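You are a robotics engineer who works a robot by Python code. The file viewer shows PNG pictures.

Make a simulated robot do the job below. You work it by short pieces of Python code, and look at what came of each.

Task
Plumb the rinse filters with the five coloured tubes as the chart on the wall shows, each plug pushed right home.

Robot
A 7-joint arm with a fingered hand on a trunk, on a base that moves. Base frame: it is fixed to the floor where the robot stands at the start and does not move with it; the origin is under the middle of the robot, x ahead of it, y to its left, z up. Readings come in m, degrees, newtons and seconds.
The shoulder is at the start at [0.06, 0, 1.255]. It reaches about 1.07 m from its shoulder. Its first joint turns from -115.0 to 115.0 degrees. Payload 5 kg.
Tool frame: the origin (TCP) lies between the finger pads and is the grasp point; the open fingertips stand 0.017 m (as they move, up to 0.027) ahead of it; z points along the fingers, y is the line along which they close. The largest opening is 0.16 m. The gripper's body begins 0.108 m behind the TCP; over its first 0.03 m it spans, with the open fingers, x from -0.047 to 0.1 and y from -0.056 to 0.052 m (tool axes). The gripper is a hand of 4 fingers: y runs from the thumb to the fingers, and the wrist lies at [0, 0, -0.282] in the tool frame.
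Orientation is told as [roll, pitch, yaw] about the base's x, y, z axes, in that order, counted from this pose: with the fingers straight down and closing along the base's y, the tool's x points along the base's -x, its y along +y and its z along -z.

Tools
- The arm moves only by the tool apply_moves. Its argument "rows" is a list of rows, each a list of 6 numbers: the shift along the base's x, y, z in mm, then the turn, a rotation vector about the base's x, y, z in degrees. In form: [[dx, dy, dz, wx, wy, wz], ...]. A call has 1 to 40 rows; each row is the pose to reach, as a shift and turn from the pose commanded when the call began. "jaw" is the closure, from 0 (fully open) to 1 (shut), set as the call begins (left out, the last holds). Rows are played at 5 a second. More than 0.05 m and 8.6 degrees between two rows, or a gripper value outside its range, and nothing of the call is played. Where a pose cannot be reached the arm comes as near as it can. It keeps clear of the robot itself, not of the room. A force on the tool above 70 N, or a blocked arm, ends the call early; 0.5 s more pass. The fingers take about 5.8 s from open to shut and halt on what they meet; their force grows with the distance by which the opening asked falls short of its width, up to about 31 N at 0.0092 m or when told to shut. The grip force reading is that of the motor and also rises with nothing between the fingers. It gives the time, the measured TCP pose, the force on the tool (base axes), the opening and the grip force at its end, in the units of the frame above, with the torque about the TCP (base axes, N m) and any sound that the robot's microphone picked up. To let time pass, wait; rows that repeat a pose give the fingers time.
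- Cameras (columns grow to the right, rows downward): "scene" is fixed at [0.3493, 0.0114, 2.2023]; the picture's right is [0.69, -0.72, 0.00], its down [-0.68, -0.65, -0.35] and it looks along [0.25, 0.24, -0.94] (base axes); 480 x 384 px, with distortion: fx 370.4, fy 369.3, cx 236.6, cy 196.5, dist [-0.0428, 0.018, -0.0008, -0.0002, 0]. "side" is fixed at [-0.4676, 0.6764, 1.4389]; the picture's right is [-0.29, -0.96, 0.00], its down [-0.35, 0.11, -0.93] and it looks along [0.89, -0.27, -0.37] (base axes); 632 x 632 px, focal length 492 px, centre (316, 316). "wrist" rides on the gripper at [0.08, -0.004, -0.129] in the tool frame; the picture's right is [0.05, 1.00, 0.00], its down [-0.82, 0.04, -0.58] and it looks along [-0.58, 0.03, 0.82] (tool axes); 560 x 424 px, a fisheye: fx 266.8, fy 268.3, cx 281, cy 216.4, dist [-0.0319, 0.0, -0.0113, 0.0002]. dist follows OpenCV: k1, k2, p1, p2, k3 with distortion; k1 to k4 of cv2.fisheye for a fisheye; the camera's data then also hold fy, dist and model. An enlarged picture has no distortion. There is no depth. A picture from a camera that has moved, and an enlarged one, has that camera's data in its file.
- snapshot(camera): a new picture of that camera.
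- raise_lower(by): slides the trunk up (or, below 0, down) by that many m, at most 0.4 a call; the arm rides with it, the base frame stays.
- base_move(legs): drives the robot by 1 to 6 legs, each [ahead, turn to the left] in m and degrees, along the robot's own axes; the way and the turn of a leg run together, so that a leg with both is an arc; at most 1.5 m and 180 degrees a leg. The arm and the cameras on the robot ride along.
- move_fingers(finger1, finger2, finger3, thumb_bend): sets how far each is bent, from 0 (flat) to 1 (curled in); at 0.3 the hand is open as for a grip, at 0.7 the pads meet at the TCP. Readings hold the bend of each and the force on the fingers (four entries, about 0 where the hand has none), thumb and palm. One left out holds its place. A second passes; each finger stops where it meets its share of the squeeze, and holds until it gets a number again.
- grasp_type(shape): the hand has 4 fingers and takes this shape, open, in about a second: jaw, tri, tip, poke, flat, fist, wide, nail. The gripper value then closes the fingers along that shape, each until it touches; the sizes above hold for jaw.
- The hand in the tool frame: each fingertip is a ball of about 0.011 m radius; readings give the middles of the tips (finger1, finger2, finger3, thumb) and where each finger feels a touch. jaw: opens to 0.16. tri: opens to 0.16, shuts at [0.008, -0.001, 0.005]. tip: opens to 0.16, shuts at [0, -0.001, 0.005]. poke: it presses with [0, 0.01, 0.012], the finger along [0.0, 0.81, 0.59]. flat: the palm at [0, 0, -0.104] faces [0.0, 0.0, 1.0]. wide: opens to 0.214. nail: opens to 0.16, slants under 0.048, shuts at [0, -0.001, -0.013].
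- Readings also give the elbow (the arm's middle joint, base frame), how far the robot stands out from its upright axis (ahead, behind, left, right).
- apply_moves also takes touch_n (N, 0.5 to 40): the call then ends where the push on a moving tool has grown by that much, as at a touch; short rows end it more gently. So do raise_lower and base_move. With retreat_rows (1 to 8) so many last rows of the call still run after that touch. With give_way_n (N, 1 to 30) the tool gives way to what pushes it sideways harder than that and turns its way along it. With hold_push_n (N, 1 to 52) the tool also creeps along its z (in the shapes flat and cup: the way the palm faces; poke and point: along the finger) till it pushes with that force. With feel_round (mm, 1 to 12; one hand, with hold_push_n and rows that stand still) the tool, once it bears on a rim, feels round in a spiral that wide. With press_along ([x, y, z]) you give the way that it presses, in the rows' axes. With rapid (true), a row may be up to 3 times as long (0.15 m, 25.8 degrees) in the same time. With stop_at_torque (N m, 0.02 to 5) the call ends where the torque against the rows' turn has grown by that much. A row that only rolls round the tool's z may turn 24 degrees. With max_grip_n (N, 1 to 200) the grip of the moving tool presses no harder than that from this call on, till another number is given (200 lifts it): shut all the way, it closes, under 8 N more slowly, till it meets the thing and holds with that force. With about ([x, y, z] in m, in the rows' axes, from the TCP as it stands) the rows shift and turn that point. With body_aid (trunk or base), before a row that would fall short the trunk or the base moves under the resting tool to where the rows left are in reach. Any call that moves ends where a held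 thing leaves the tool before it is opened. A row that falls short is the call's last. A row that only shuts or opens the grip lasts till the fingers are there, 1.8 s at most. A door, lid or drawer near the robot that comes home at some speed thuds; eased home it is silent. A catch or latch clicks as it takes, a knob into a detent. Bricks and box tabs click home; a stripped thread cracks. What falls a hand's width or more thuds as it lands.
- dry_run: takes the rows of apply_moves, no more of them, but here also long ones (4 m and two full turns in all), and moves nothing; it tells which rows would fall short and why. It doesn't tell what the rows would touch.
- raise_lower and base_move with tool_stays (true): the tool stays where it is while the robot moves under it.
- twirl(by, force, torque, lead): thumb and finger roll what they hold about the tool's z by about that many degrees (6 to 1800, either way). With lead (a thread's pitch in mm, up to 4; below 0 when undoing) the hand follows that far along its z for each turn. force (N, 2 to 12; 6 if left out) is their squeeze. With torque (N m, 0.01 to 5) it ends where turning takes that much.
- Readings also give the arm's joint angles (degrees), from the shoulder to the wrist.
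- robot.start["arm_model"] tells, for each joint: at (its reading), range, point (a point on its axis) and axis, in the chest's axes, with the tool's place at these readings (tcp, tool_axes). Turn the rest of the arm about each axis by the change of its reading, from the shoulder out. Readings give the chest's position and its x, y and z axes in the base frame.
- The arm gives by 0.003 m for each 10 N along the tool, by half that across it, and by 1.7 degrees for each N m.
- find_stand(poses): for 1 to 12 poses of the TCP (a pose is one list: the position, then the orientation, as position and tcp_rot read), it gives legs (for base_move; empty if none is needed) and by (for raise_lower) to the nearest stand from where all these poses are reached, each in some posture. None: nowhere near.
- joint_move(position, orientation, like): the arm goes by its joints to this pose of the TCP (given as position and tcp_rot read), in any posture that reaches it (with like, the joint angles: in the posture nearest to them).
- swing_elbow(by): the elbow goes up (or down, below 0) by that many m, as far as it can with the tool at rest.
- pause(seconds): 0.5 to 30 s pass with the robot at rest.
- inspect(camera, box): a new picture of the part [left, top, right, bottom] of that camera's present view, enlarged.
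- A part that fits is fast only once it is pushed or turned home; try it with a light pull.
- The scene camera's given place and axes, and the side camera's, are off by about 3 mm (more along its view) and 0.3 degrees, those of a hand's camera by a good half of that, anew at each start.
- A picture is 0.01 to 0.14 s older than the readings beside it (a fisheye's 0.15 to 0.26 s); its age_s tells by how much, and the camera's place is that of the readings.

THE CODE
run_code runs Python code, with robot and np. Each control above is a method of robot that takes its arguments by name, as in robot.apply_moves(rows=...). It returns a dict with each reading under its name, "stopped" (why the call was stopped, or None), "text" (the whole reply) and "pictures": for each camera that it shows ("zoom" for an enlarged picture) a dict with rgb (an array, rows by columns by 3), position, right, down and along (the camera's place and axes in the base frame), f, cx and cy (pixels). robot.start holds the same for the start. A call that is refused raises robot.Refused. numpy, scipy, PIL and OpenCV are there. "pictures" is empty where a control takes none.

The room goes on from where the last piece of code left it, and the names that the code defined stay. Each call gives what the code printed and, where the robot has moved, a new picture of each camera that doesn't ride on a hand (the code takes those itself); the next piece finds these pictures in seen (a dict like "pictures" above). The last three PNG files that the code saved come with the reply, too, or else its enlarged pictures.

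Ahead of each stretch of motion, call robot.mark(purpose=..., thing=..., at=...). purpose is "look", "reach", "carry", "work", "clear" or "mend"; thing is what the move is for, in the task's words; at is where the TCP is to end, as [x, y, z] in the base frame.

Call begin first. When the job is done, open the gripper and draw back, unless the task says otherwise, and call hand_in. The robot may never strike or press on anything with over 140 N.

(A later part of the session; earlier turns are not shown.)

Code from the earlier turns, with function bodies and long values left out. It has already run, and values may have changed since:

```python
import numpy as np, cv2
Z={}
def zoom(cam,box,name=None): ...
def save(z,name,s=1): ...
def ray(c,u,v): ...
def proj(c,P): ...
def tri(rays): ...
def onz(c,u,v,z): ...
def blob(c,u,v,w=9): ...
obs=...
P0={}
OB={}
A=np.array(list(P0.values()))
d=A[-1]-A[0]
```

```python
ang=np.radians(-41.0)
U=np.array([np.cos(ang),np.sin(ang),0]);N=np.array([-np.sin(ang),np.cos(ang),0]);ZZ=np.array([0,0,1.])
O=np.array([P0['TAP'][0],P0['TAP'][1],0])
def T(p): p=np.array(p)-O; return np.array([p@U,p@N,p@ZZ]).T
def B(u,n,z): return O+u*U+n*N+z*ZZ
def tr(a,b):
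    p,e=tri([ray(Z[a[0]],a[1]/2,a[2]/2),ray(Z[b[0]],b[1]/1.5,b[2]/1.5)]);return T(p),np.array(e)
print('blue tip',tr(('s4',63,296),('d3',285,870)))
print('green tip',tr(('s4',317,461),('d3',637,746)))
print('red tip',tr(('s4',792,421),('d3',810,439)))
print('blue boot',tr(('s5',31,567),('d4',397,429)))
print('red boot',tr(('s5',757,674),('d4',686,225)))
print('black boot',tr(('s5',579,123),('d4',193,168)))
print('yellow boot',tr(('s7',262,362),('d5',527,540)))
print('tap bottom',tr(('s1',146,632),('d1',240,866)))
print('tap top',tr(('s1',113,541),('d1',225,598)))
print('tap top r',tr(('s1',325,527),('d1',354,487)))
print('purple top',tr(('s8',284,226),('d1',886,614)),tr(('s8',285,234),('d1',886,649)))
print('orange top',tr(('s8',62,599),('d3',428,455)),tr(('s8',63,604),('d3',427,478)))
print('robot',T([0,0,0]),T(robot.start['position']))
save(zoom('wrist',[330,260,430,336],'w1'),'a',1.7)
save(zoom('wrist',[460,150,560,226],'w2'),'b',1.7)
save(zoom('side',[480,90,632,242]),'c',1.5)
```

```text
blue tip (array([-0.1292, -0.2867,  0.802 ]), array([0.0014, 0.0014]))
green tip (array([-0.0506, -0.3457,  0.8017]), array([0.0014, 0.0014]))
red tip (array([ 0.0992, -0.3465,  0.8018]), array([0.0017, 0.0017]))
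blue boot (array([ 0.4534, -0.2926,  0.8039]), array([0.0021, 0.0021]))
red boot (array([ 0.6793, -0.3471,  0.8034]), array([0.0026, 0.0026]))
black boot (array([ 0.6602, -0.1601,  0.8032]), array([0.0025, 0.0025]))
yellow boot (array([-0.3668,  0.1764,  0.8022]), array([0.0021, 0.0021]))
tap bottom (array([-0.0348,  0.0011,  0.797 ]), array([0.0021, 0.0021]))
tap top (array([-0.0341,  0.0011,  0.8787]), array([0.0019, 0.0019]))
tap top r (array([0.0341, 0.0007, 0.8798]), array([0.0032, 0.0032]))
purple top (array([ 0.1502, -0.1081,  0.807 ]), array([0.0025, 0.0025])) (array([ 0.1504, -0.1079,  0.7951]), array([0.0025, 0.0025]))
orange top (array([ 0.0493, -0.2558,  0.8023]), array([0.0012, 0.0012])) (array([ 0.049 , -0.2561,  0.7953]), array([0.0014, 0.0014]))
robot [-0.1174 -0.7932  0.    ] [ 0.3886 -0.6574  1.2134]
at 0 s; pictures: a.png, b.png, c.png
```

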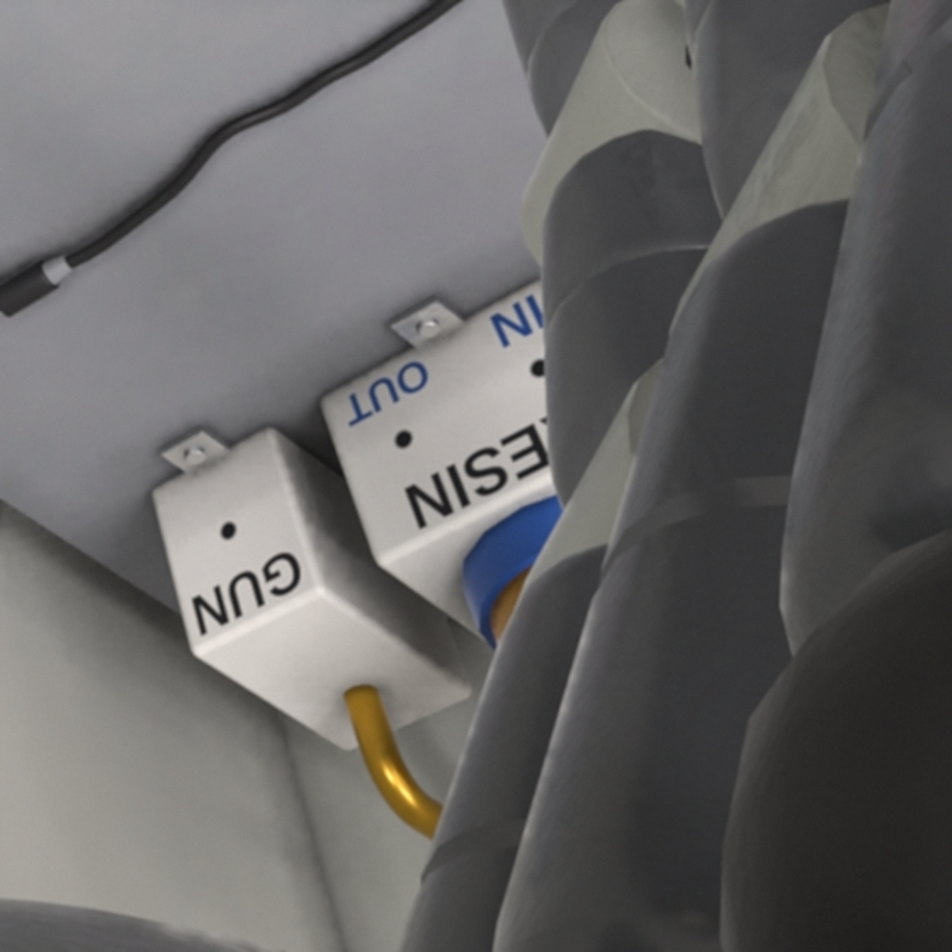

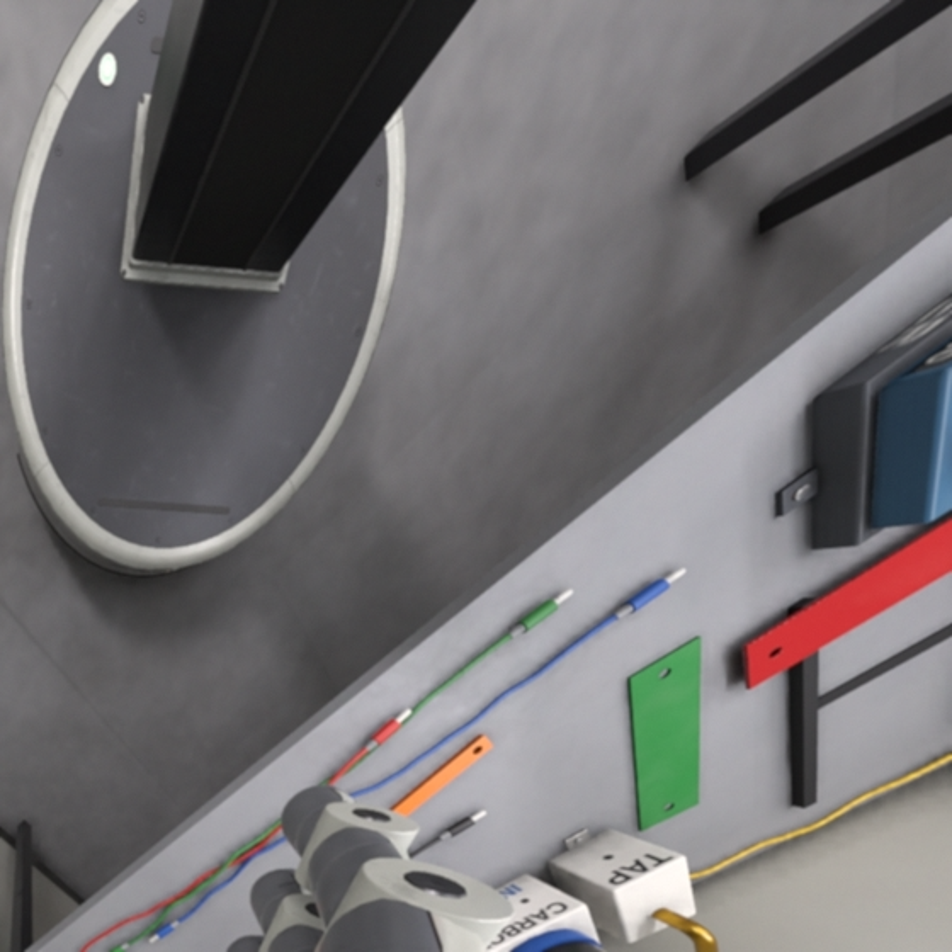

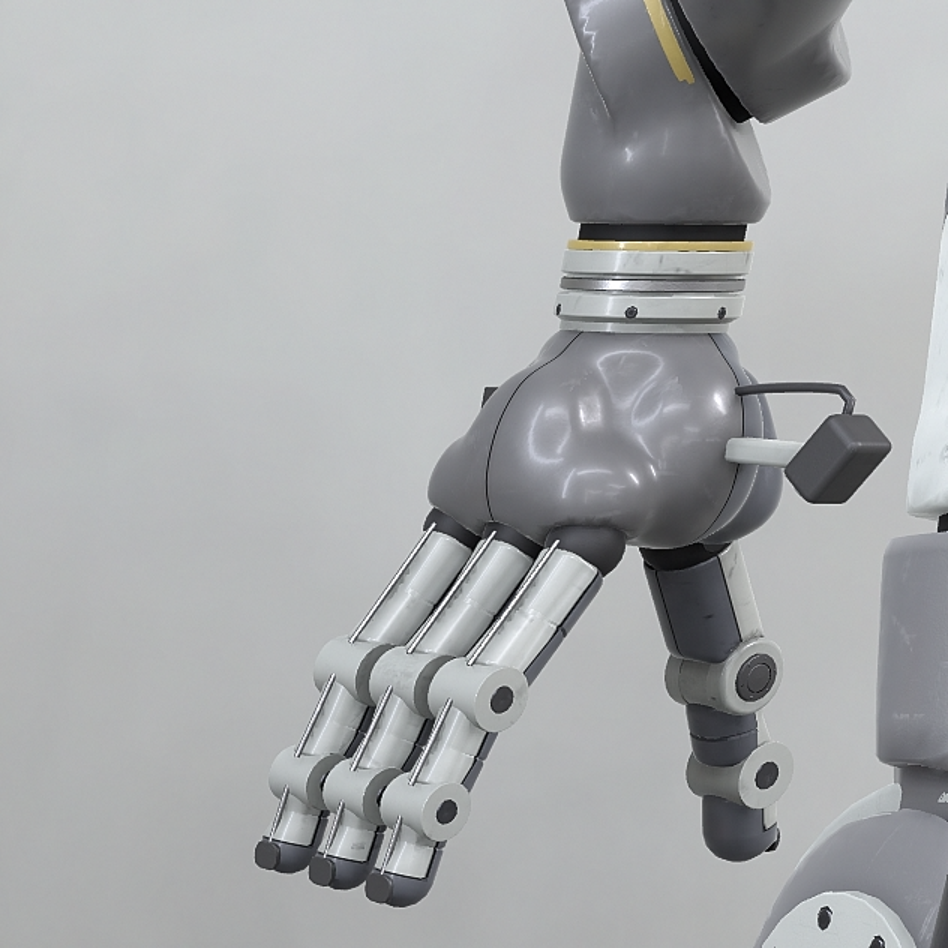

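```python
ZT=0.795;ZP=0.803
def s(n,u,v,z=ZP): return T(onz(Z[n],u/2-.25,v/2-.25,z))
plug={'blueL':('s4',(62,296),(111,292),(194,286),(227,284)),
'greenL':('s4',(316,461),(367,458),(451,451),(484,449)),
'redL':('s4',(791,421),(841,411),(923,394),(955,388)),
'blueR':('s5',(193,555),(146,559),(62,565),(31,567)),
'greenR':('s5',(451,606),(404,607),(319,609),(287,611)),
'redR':('s5',(920,665),(875,668),(788,672),(757,674)),
'blackR':('s5',(735,113),(690,116),(608,121),(579,123)),
'blackL':('s8',(114,341),(152,339),(217,336),(242,335)),
'yelL':('s7',(112,372),(154,369),(233,364),(262,362))}
PL={}
for k,v in plug.items():
    pts=np.array([s(v[0],*p) for p in v[1:]]);d=pts[0]-pts[3]
    PL[k]=((pts[1]+pts[2])/2,np.degrees(np.arctan2(d[1],d[0])))
    print(k,PL[k],np.linalg.norm(np.diff(pts,axis=0),axis=1))
print('dia',np.linalg.norm(s('s4',408,432)-s('s4',411,476)),np.linalg.norm(s('s4',340,449)-s('s4',342,471)),np.linalg.norm(s('s4',510,438)-s('s4',511,457)))
print('yelR tip',s('s1',835,122),s('s1',790,125))
print('table back edge',s('s7',0,332,ZT),s('s7',959,257,ZT),s('s3',793,82,ZT),'front',s('s4',0,678,ZT),s('s6',959,568,ZT))
print('purple',s('s8',274,94,.807),s('s8',843,45,.807),s('s8',861,176,.807),s('s8',284,226,.807))
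print('orange',s('s8',51,550,.802),s('s8',678,393,.802),s('s8',692,441,.802),s('s8',62,599,.802))
print('black frame',s('s7',300,460,.805),s('s7',705,427,.805))
sc=robot.start['pictures']['scene'];sd=robot.start['pictures']['side']
for nm,a,b in [('chart TL',(31,250),(172.5,155)),('chart BL',(83,507),(185,278)),('chart TR',(929,186),(289.5,145)),('chart BR',(792,452),(291,234))]:
    p,e=tri([ray(Z['chart'],a[0]/2,a[1]/2),ray(sd,*b)]);print(nm,T(p),e)
print('sed top',tr(('s2',261,135),('d2',35,111)))
print('pipe',T(tri([ray(Z['chart'],44/2,607/2),ray(sd,182,334.5)])[0]))
print('lamp',T(tri([ray(sc,69,81),ray(sd,57,198)])[0]))
def topmap(c,u0=-0.65,u1=0.85,n0=-0.5,n1=0.3,res=0.0013,z=0.8):
    us=np.arange(u0,u1,res);ns=np.arange(n1,n0,-res)
    uu,nn=np.meshgrid(us,ns)
    P=O+uu[...,None]*U+nn[...,None]*N+z*ZZ
    q=proj(c,P.reshape(-1,3)).reshape(*uu.shape,2).astype(np.float32)
    im=cv2.remap(c['rgb'],q[...,0],q[...,1],cv2.INTER_CUBIC)
    for u in np.arange(np.ceil(u0*10)/10,u1,0.1):
        x=int((u-u0)/res);cv2.line(im,(x,0),(x,12),(255,255,0),1);cv2.putText(im,'%.1f'%u,(x-12,26),0,0.4,(255,255,0))
        for n in np.arange(np.ceil(n0*10)/10,n1,0.1): cv2.circle(im,(x,int((n1-n)/res)),1,(255,255,0),-1)
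    for n in np.arange(np.ceil(n0*10)/10,n1,0.1):
        y=int((n1-n)/res);cv2.putText(im,'%.1f'%n,(2,y+4),0,0.4,(255,255,0))
    return im
save(topmap(zoom('scene',[20,60,420,330])),'a')
for k,(u,v) in {'GUN':(228,530),'RO':(403,439)}.items():
    b=blob(Z['w1'],u/1.7,v/1.7);o,d=ray(Z['w1'],*b[:2]);t=-T(o)[1]/(d@N);print(k,T(o+t*d),T(P0[k]))
```

```text
blueL (array([-0.1004, -0.2885,  0.803 ]), np.float64(179.02191416619323)) [0.0156 0.0264 0.0105]
greenL (array([-0.0214, -0.3477,  0.803 ]), np.float64(178.8887584949371)) [0.016  0.0264 0.0104]
redL (array([ 0.1281, -0.345 ,  0.803 ]), np.float64(-173.87353017870967)) [0.016  0.0264 0.0103]
blueR (array([ 0.4774, -0.2949,  0.803 ]), np.float64(-0.897637336537026)) [0.0153 0.0273 0.0101]
greenR (array([ 0.5574, -0.3171,  0.803 ]), np.float64(-3.3992432905766563)) [0.0152 0.0274 0.0104]
redR (array([ 0.7036, -0.3503,  0.803 ]), np.float64(-2.0103467294798634)) [0.0146 0.0281 0.01  ]
blackR (array([ 0.6841, -0.1629,  0.803 ]), np.float64(-1.3420704076756362)) [0.0152 0.0277 0.0098]
blackL (array([ 0.106 , -0.1533,  0.803 ]), np.float64(177.63282660949494)) [0.0156 0.0267 0.0103]
yelL (array([-0.3894,  0.1745,  0.803 ]), np.float64(179.10913737046252)) [0.0147 0.0277 0.0102]
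dia 0.01372266544793742 0.006879614629850822 0.005917449043880978
yelR tip [0.217  0.1682 0.803 ] [0.201  0.1684 0.803 ]
table back edge [-0.4617  0.1986  0.795 ] [-0.1209  0.1978  0.795 ] [0.794  0.1968 0.795 ] front [-0.152  -0.4036  0.795 ] [ 0.4292 -0.4041  0.795 ]
purple [ 0.1513 -0.0523  0.807 ] [ 0.3919 -0.0519  0.807 ] [ 0.3913 -0.1103  0.807 ] [ 0.1506 -0.1105  0.807 ]
orange [ 0.0461 -0.2364  0.802 ] [ 0.3049 -0.1945  0.802 ] [ 0.3081 -0.215   0.802 ] [ 0.0493 -0.2567  0.802 ]
black frame [-0.35    0.1337  0.805 ] [-0.209   0.1337  0.805 ]
chart TL [0.0498 0.2051 1.3603] [np.float64(0.0025153543029505904), np.float64(0.0025153543029505384)]
chart BL [0.0511 0.2054 1.0603] [np.float64(0.0036091985747825424), np.float64(0.003609198574782905)]
chart TR [0.6523 0.2064 1.3577] [np.float64(0.0020373093456109667), np.float64(0.0020373093456110374)]
chart BR [0.6542 0.2079 1.0545] [np.float64(0.0020606992679220565), np.float64(0.0020606992679220145)]
sed top (array([0.2766, 0.0581, 1.0273]), array([0.0007, 0.0007]))
pipe [0.0005 0.1919 0.9254]
lamp [-0.2936  0.1843  1.3082]
GUN [0.6947 0.     0.8421] [0.7035 0.0002 0.8351]
RO [0.6029 0.     0.8416] [0.6109 0.0001 0.8352]
at 0 s; pictures: a.png
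```

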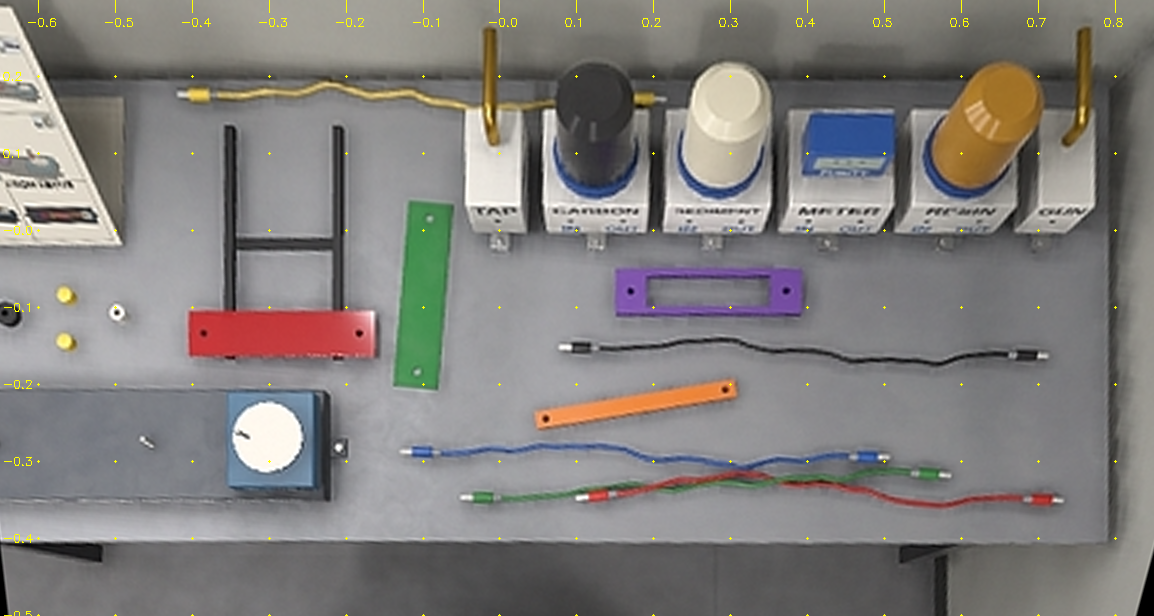

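```python
from scipy.spatial.transform import Rotation as Rot, Slerp
from scipy.optimize import least_squares
wc=robot.start['pictures']['wrist']
print('right wall floor line',[T(onz(wc,u/2,v/2,0)) for u,v in [(170,42),(400,215),(625,400)]])
print('corner',T(tri([ray(sd,309,200),ray(sc,413,75)])[0]))
o,d=ray(sd,309,200);t=(0.208-T(o)[1])/(d@N);print('corner by side',T(o+t*d))
print('leg',T(onz(wc,555/2,312/2,0)), 'legs left',T(onz(Z['w2'],688/1.7,170/1.7,0)),T(onz(Z['w2'],762/1.7,222/1.7,0)))
AM=robot.start['arm_model']
q0=np.array(AM['at']);QR=np.array(AM['range']);PT=np.array(AM['point']);AX=np.array(AM['axis']);AX/=np.linalg.norm(AX,axis=1)[:,None]
def fk(q):
    R=np.eye(3);t=np.zeros(3);pts=[]
    for i in range(7):
        pts.append(R@PT[i]+t)
        Ri=Rot.from_rotvec(AX[i]*np.radians(q[i]-q0[i])).as_matrix()
        t=t+R@(PT[i]-Ri@PT[i]);R=R@Ri
    return R@np.array(AM['tcp'])+t,R@np.array(AM['tool_axes']).T,np.array(pts)
R0=np.diag([-1.,1,-1])
def rpy2R(a): return Rot.from_euler('xyz',a,degrees=True).as_matrix()@R0
def R2rpy(R): return Rot.from_matrix(R@R0.T).as_euler('xyz',degrees=True)
def handR(head,tilt=45,lean=0):
    a=np.radians(head);f=np.cos(a)*U+np.sin(a)*N;t=np.radians(tilt)
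    z=f*np.sin(t)-ZZ*np.cos(t);x=f*np.cos(t)+ZZ*np.sin(t)
    R=np.stack([x,np.cross(z,x),z],1)
    return Rot.from_rotvec(f*np.radians(lean)).as_matrix()@R
def ik(p,R,stand,qi,w=1e-4):
    c=B(stand[0],stand[1],stand[3]);Rc=Rot.from_euler('z',stand[2]-41,degrees=True).as_matrix()
    pl=Rc.T@(p-c);Rl=Rc.T@R
    def res(q):
        a,b,_=fk(q);return np.r_[a-pl,0.3*Rot.from_matrix(b@Rl.T).as_rotvec(),w*0.1*q[2],1e-6*(q-qi)]
    r=least_squares(res,np.clip(qi,QR[:,0]+1,QR[:,1]-1),bounds=(QR[:,0],QR[:,1]),x_scale=50)
    return r.x,np.linalg.norm(r.fun[:6])
PU={k:T(v)[0] for k,v in P0.items()}
for stand in [(0.30,-0.74,65,1.254),(0.30,-0.72,65,1.35)]:
    print(stand)
    for k in ['TAP','CO','SO','MO','GUN']:
        q,e=ik(B(PU[k],-0.02,0.838),handR(90),stand,np.array([-20,60,0,90,0,-30,0.]));print(k,q.round(0),round(e,4))
    for k,(p,h) in PL.items():
        best=None
        for j5 in (-90,90):
            q,e=ik(B(*p),handR(h),stand,np.array([-20,60,0,90,j5,-45,0.]))
            if q[5]<0 and (best is None or e<best[1]): best=(q,e)
        print(k,best and (best[0].round(0),round(best[1],4)))
```

```text
right wall floor line [array([ 0.8094, -1.8595,  0.    ]), array([ 0.8136, -0.8317,  0.    ]), array([ 0.8008, -0.0016,  0.    ])]
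corner [0.8272 0.2222 1.1532]
corner by side [0.8055 0.208  1.1552]
leg [ 0.7435 -0.3434 -0.    ] legs left [-0.894  -0.3385  0.    ] [-0.9798 -0.177   0.    ]
(0.3, -0.74, 65, 1.254)
TAP [-59.  66.   1.  90.  68. -33.  67.] 0.0
CO [-44.  61.   1. 104.  37. -37.  89.] 0.0
SO [-26.  60.   1. 110.  13. -40.  98.] 0.0
MO [ -8.  60.   1. 106. -11. -37. 105.] 0.0
GUN [42. 78. 41. 83.  9. -0. 16.] 0.0
blueL (array([-54.,  64.,   1., 109., -54., -47., 111.]), np.float64(0.0))
greenL (array([-47.,  63.,   1., 123., -46., -54.,  97.]), np.float64(0.0))
redL (array([-24.,  63.,   1., 123., -77., -51.,  96.]), np.float64(0.0))
blueR (array([-32.,  63.,  -0., 118., 111., -52., 105.]), np.float64(0.0))
greenR (array([-20.,  63.,  -0., 120.,  99., -52., 108.]), np.float64(0.0))
redR (array([  3.,  63.,   0., 120.,  77., -54., 107.]), np.float64(0.0))
blackR (array([ -8.,  69.,  -0.,  90., 109., -50.,  73.]), np.float64(0.0))
blackL None
yelL None
(0.3, -0.72, 65, 1.35)
TAP [-61.  77.   1.  83.  63. -37.  77.] 0.0
CO [-44.  74.   1.  98.  36. -44.  95.] 0.0
SO [-26.  73.   1. 103.  15. -48. 100.] 0.0
MO [ -7.  73.   1. 100.  -7. -45. 103.] 0.0
GUN [ 16.  80.   0.  76. -58. -34. 131.] 0.0
blueL (array([-55.,  78.,   2., 101., -47., -50., 104.]), np.float64(0.0))
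greenL (array([-48.,  78.,   2., 114., -40., -57.,  91.]), np.float64(0.0))
redL (array([-24.,  78.,   1., 115., -71., -51.,  86.]), np.float64(0.0))
blueR (array([-33.,  77.,  -0., 110., 105., -51., 114.]), np.float64(0.0))
greenR (array([-20.,  77.,  -0., 112.,  93., -53., 117.]), np.float64(0.0))
redR (array([  4.,  77.,   0., 111.,  72., -58., 115.]), np.float64(0.0))
blackR (array([ -8.,  81.,  -0.,  83., 103., -50.,  81.]), np.float64(0.0))
blackL (array([-27.,  80.,   0.,  89., -83., -52., 120.]), np.float64(0.0))
yelL None
at 0 s; pictures: none, as the robot has not moved
```

```python
robot.mark(purpose='reach',thing='black tube plug',at=B(*PL['blackL'][0]).tolist())
r=robot.grasp_type(shape='tip');print(r['text'])
save(zoom('side',[480,100,632,252]),'a',1.5)
save(robot.snapshot(camera='wrist')['pictures']['wrist'],'b',2)
save(zoom('scene',[280,300,385,384]),'c',2)
```

```text
clock: 0.9
position: [0.4711, -0.2295, 1.2135]
tcp_rot: [0.1, 0.0, 0.1]
wrist_force: [0.3, -0.4, -0.1]
torque: [0.02, -0.01, -0.02]
width: 0.16
gripper_force: 0.0
shape: tip
bend: [0.06, 0.3, 0.06, 0.25]
finger forces: [0.1, 0.1, 0.0, 0.0, 0.0, 0.1]
fingertips: [[0.0303, 0.118, -0.0083], [0.0003, 0.0905, 0.0078], [-0.03, 0.1172, -0.0087], [-0.0007, -0.0926, 0.0041]]
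joint angles: [16.1, 9.4, -14.5, 106.7, -18.7, 75.8, -142.9]
elbow: [0.1529, -0.038, 1.6295]
trunk travel left (down, up): [-0.864, 0.126]
robot x, y, heading: [0.0014, -0.003, 0.2]
stands out: [0.538, 0.302, 0.345, 0.345]
chest position: [-0.0002, 0.0001, 1.254]
chest axes: [[1.0, 0.0, -0.0001], [0.0, 1.0, 0.0], [0.0001, 0.0, 1.0]]
at 1 s; pictures: scene, side, a.png, b.png, c.png
```

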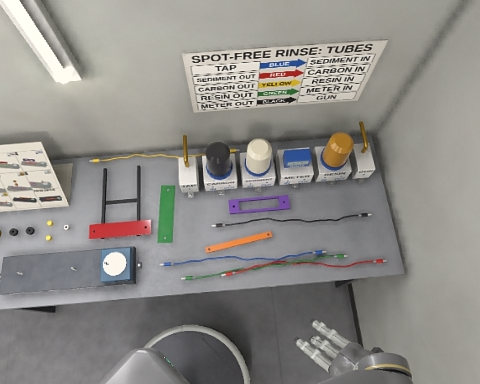

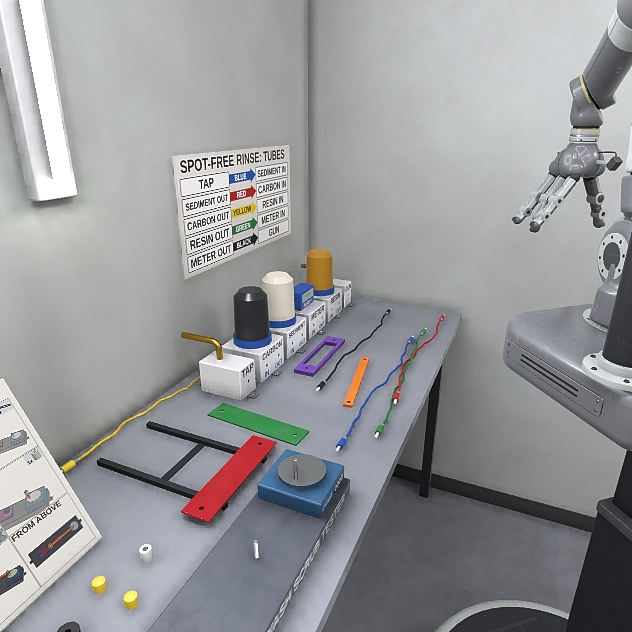

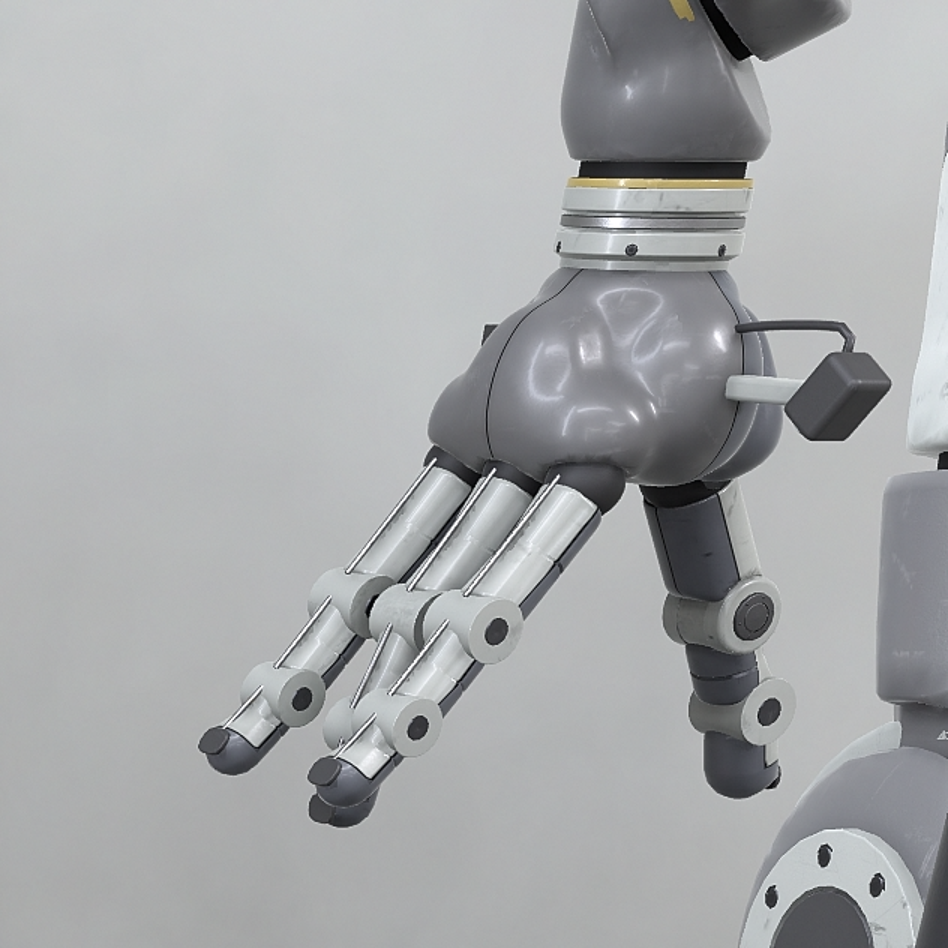

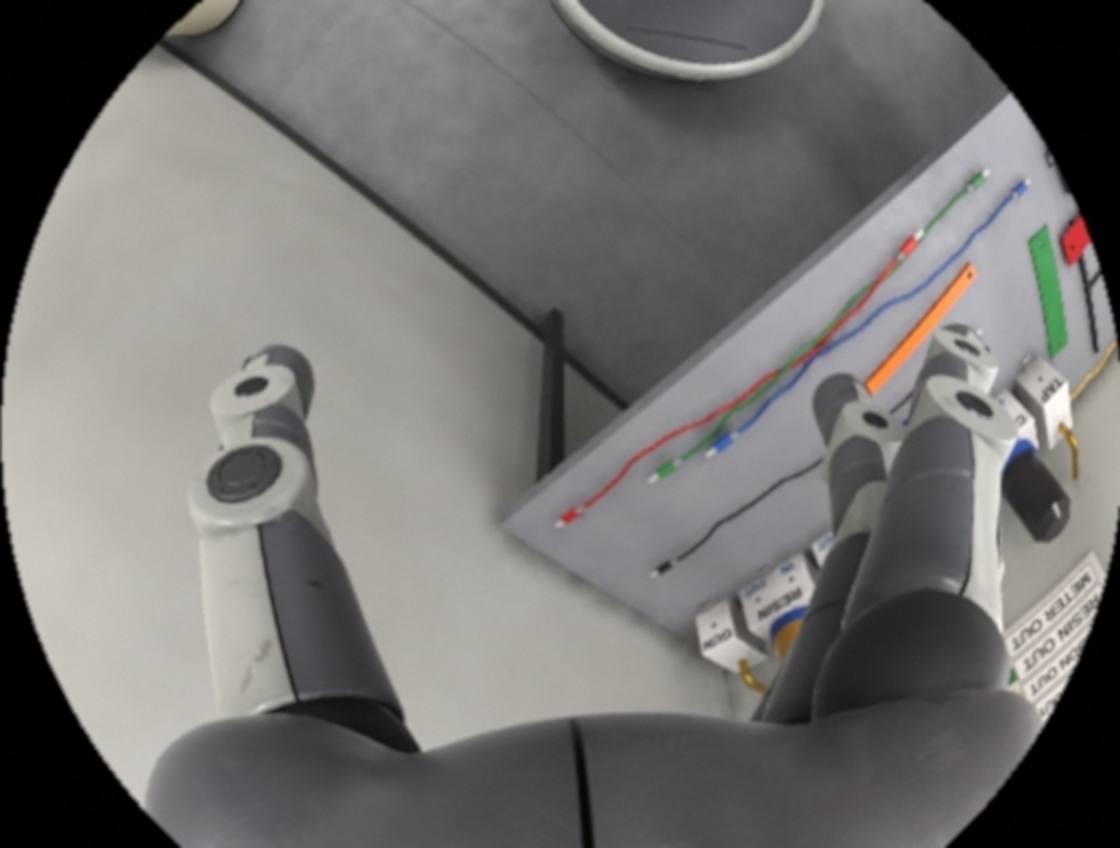

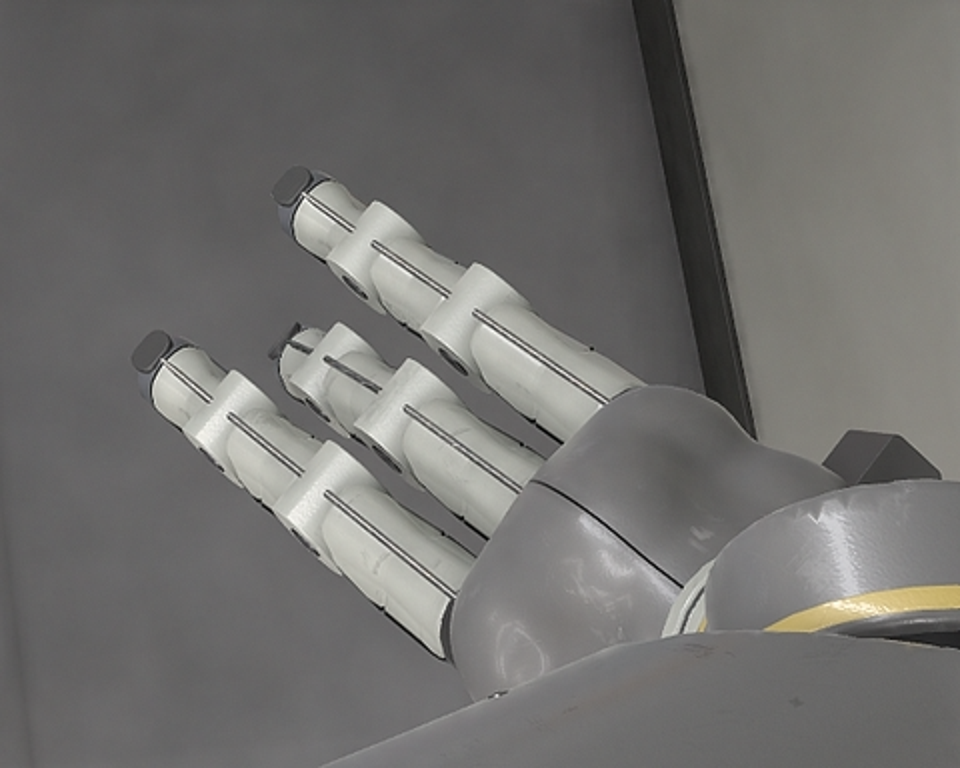

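```python
r=robot.move_fingers(finger1=1.0,finger3=1.0,finger2=0.6,thumb_bend=0.6);print(r['text'])
save(zoom('side',[500,110,632,242]),'a',1.5)
save(robot.snapshot(camera='wrist')['pictures']['wrist'],'b',2)
```

```text
clock: 2.2
position: [0.4711, -0.2295, 1.2134]
tcp_rot: [0.1, 0.0, 0.1]
wrist_force: [0.2, -0.4, -0.1]
mean force: [-0.13, -0.26, 0.06]
torque: [-0.02, -0.05, 0.03]
width: 0.1174
gripper_force: 0.0
shape: fingers
bend: [0.4, 0.52, 0.4, 0.36]
finger forces: [0.0, 0.0, 0.0, 0.1, 0.0, 0.0]
fingertips: [[0.0298, 0.0681, 0.0136], [0.0001, 0.0461, 0.0128], [-0.0304, 0.0686, 0.0138], [-0.0008, -0.0597, 0.0127]]
joint angles: [16.1, 9.4, -14.5, 106.7, -18.7, 75.8, -142.9]
elbow: [0.1529, -0.038, 1.6295]
trunk travel left (down, up): [-0.864, 0.126]
robot x, y, heading: [0.0014, -0.003, 0.2]
stands out: [0.538, 0.302, 0.345, 0.345]
chest position: [-0.0002, 0.0001, 1.254]
chest axes: [[1.0, 0.0, 0.0], [0.0, 1.0, 0.0], [0.0, 0.0, 1.0]]
at 2 s; pictures: scene, side, a.png, b.png
```

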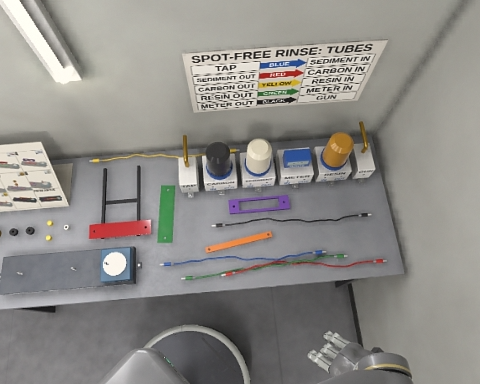

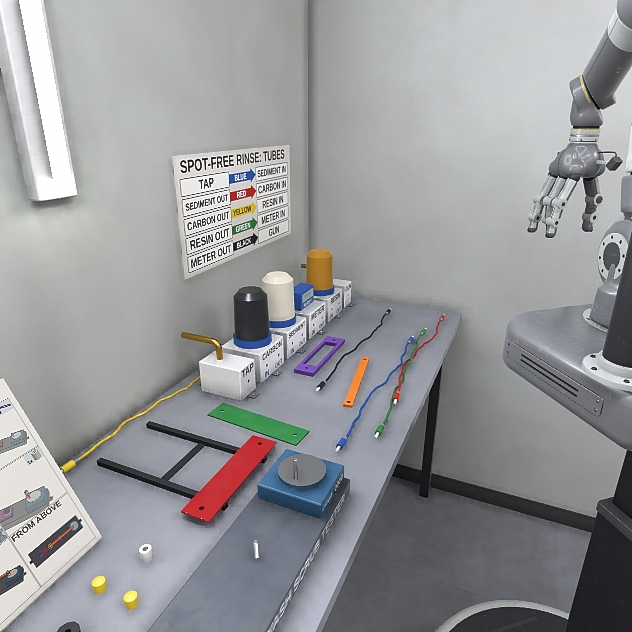

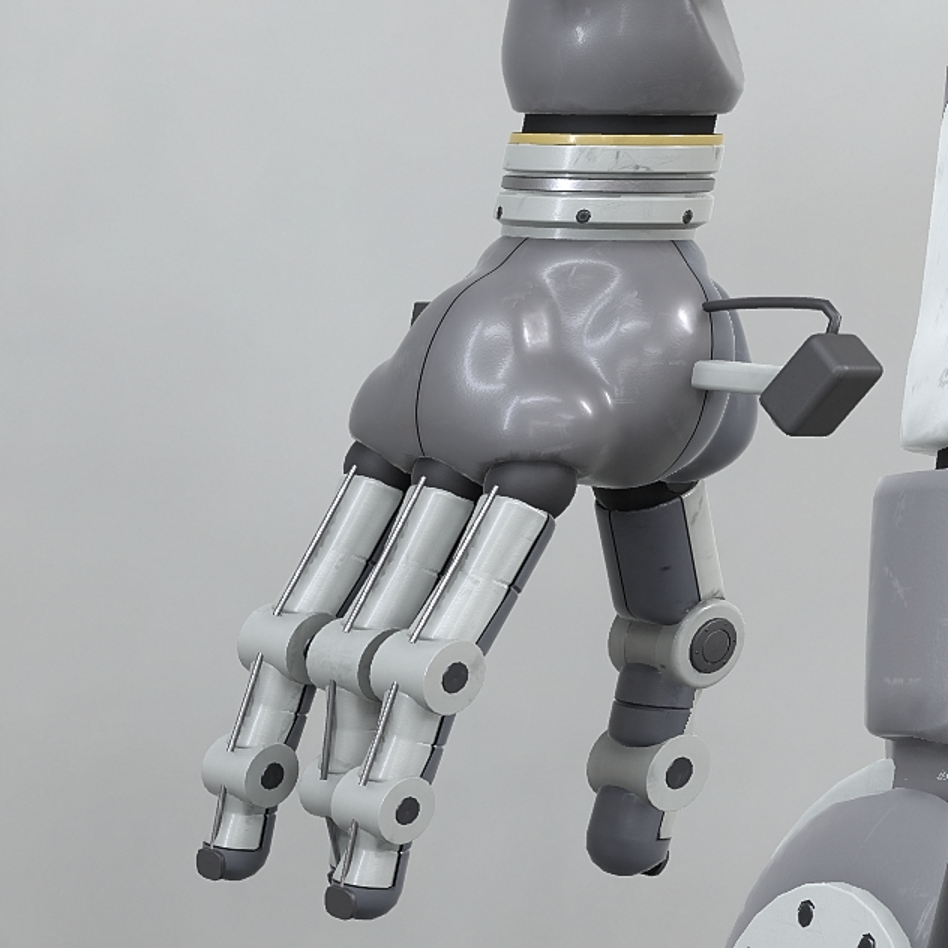

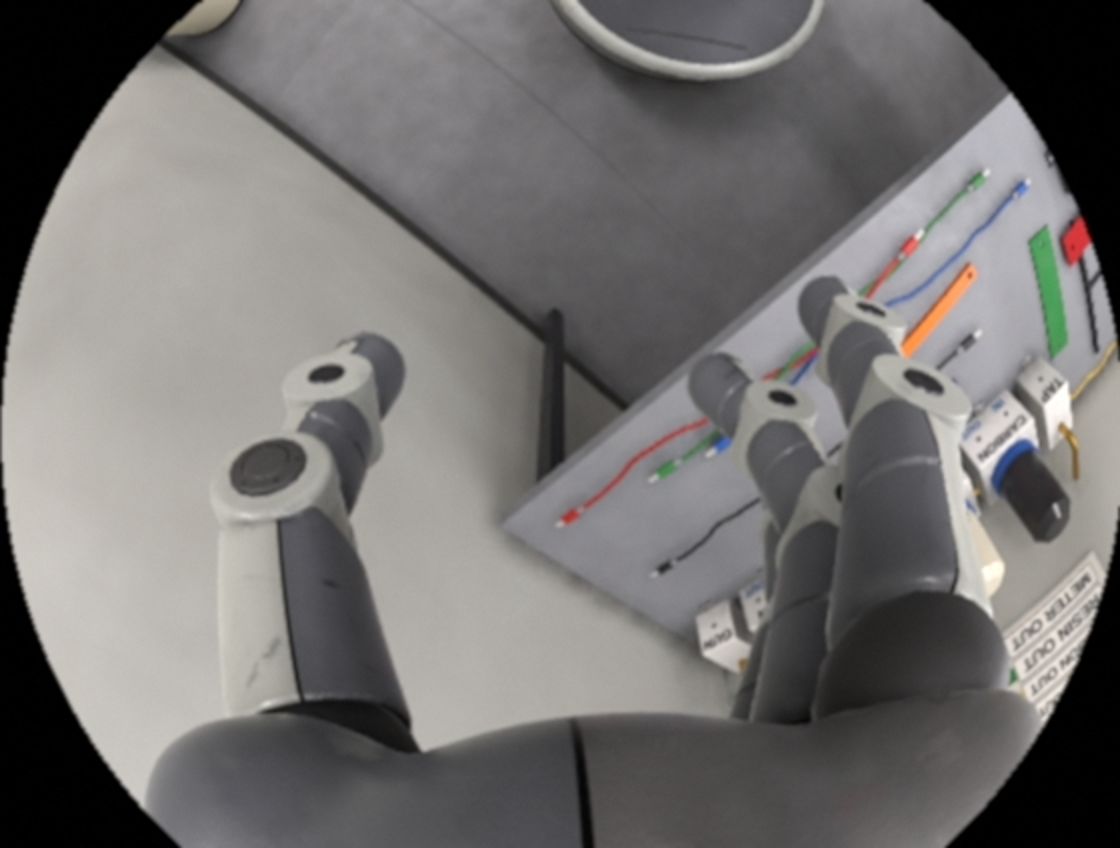

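```python
STAND=(0.33,-0.72,65,1.34)
ph=B(0.16,-0.17,1.0);Rh=handR(177.6)
qh,e=ik(ph,Rh,STAND,np.array([-27,70,0,89,-83,-52,120.]));print(qh,e)
def show(r):
    print('t',r['clock'],'stopped',r['stopped'],'pos',T(r['position']),'rot',r['tcp_rot'],'F',np.array(r['wrist_force'])@np.stack([U,N,ZZ],1),'q',r['joint angles'])
    print('   bend',r['bend'],'ff',r['finger forces'],'w',r['width'],'tips',r['fingertips'])
r=robot.raise_lower(by=0.086);show(r)
p,R,_=fk(qh);p=p+np.array(r['chest position'])
print(T(p),R2rpy(R))
try:
    r=robot.joint_move(position=p.tolist(),orientation=R2rpy(R).tolist(),like=qh.tolist());print(r['text'])
except robot.Refused as ex: print('refused',ex)
save(robot.snapshot(camera='wrist')['pictures']['wrist'],'b',2)
```

```text
[-24.6347  50.0862  -0.0704 110.9166 -91.5917 -55.3864 130.9124] 8.03145399673849e-09
t 3.8 stopped None pos [ 0.3902 -0.6583  1.2987] rot [0.1, 0.0, 0.1] F [-0.1213  0.292  -0.3   ] q [16.3, 9.5, -14.4, 106.7, -18.6, 75.7, -142.8]
   bend [0.79, 0.6, 0.79, 0.6] ff [0.1, 0.0, 0.0, 0.1, 0.0, 0.0] w 0.0221 tips [[0.03, -0.0132, -0.0018], [0.0009, 0.031, 0.006], [-0.029, -0.0131, -0.0019], [0.0003, -0.0329, 0.0038]]
[-0.05   -0.2212  1.002 ] [  0.   45.  -67.4]
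clock: 11.8
position: [0.4261, 0.3872, 1.0024]
tcp_rot: [0.1, 45.2, -67.6]
wrist_force: [0.5, -0.1, 0.3]
torque: [-0.03, 0.04, 0.02]
width: 0.0415
gripper_force: 0.1
shape: fingers
bend: [1.0, 0.6, 1.0, 0.61]
finger forces: [0.0, 0.0, 0.0, 0.0, 0.0, 0.1]
fingertips: [[0.0297, -0.0248, -0.0524], [0.0009, 0.031, 0.006], [-0.0302, -0.0252, -0.0527], [-0.0004, -0.0221, -0.0052]]
joint angles: [-23.7, 49.9, 1.1, 111.1, -92.3, -54.5, 131.0]
elbow: [0.3563, 0.1305, 1.5623]
trunk travel left (down, up): [-0.95, 0.04]
robot x, y, heading: [0.0014, -0.003, 0.2]
stands out: [0.562, 0.302, 0.42, 0.345]
chest position: [-0.0006, 0.0012, 1.3415]
chest axes: [[1.0, 0.0, 0.0], [0.0, 1.0, -0.0001], [0.0, 0.0001, 1.0]]
at 12 s; pictures: scene, side, b.png
```

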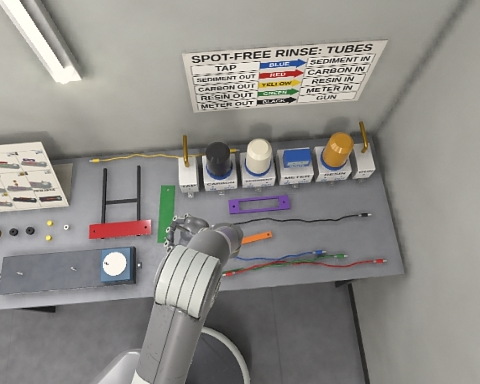

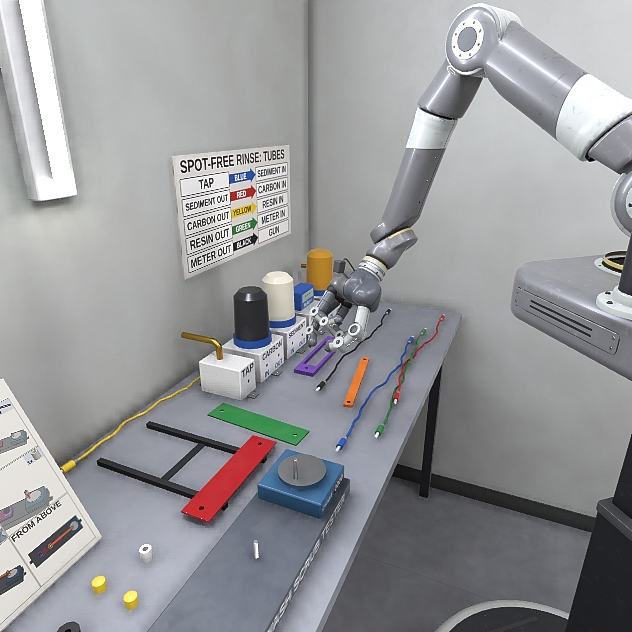

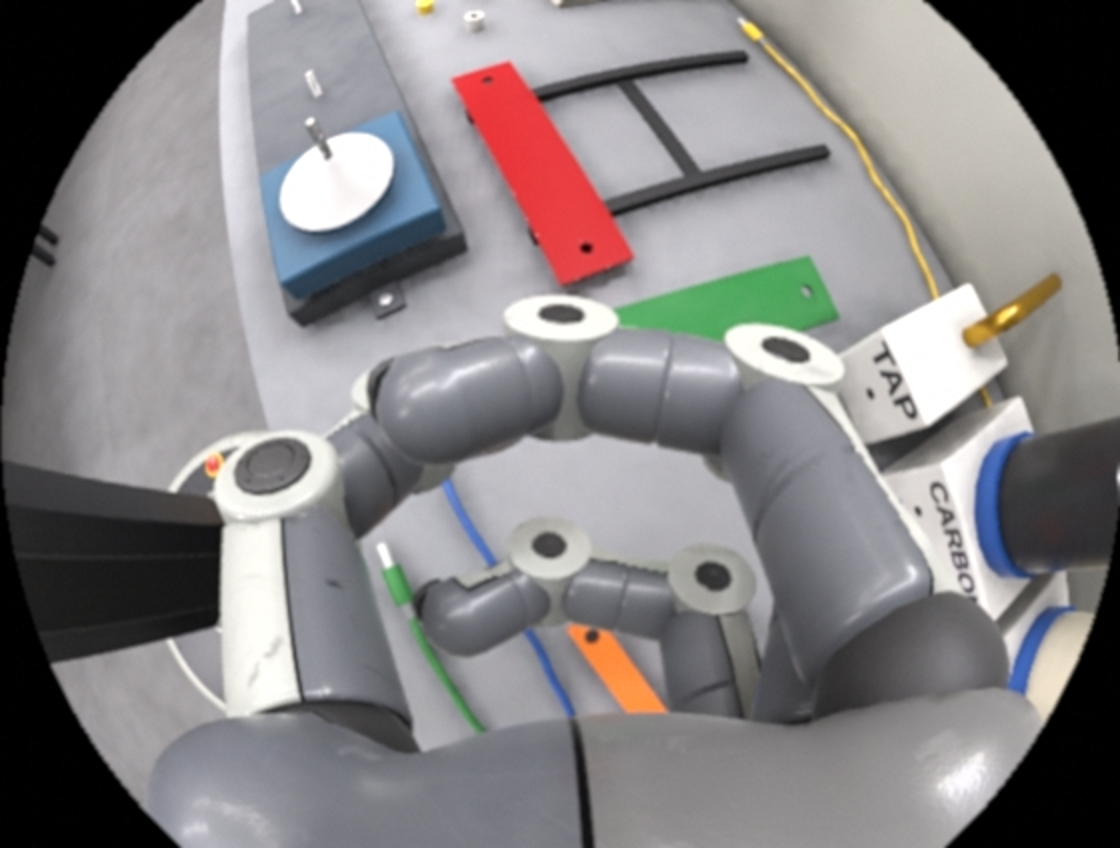

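```python
cur=r
def pose(r): return np.array(r['position']),rpy2R(r['tcp_rot'])
def zat(cam,P,w=None,name=None):
    c={'scene':sc,'side':sd}.get(cam)
    if c is None: c=robot.snapshot(camera='wrist')['pictures']['wrist']
    u,v=proj(c,P)[0]
    H,W=c['rgb'].shape[:2]
    if w is None: w=int(np.ceil(W/6))
    h=w*H/W if cam=='scene' else w
    l=int(np.clip(round(u-w/2),0,W-w));t=int(np.clip(round(v-h/2),0,H-h))
    return zoom(cam,[l,t,l+w,t+int(h)],name)
def mark_img(z,pts,s=1.5,rad=None):
    im=cv2.resize(z['rgb'],None,fx=s,fy=s,interpolation=cv2.INTER_CUBIC)
    for P in pts:
        u,v=(proj(z,P)[0]+.5)*s-.5
        if not np.isfinite(u) or abs(u)>1e4 or abs(v)>1e4: continue
        cv2.circle(im,(int(round(u)),int(round(v))),2,(255,0,255),-1)
        if rad: cv2.circle(im,(int(round(u)),int(round(v))),int(rad*z['f']*s/((P-z['position'])@z['along'])),(0,255,0),1)
    return im
p,R=pose(cur);tips=[p+R@np.array(t) for t in cur['fingertips']]
save(mark_img(zat('side',p-R[:,2]*0.04,name='h1d'),tips,1.5,0.011),'a')
save(mark_img(zat('scene',p-R[:,2]*0.04,name='h1s'),tips,2,0.011),'b')
z=zat('wrist',(P0['TAP']+P0['CI'])/2,110,'w3');print({a:b for a,b in z.items() if a!='rgb'})
save(mark_img(z,[P0['TAP'],P0['CI']]),'c')
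```

```text
{'position': array([0.4352, 0.3545, 1.149 ]), 'right': array([0.909 , 0.4153, 0.0359]), 'down': array([ 0.4151, -0.8938, -0.1701]), 'along': array([-0.0385,  0.1696, -0.9848]), 'f': 757.6, 'cx': -333.8, 'cy': 227.0, 'age_s': 0.189}
at 12 s; pictures: a.png, b.png, c.png
```

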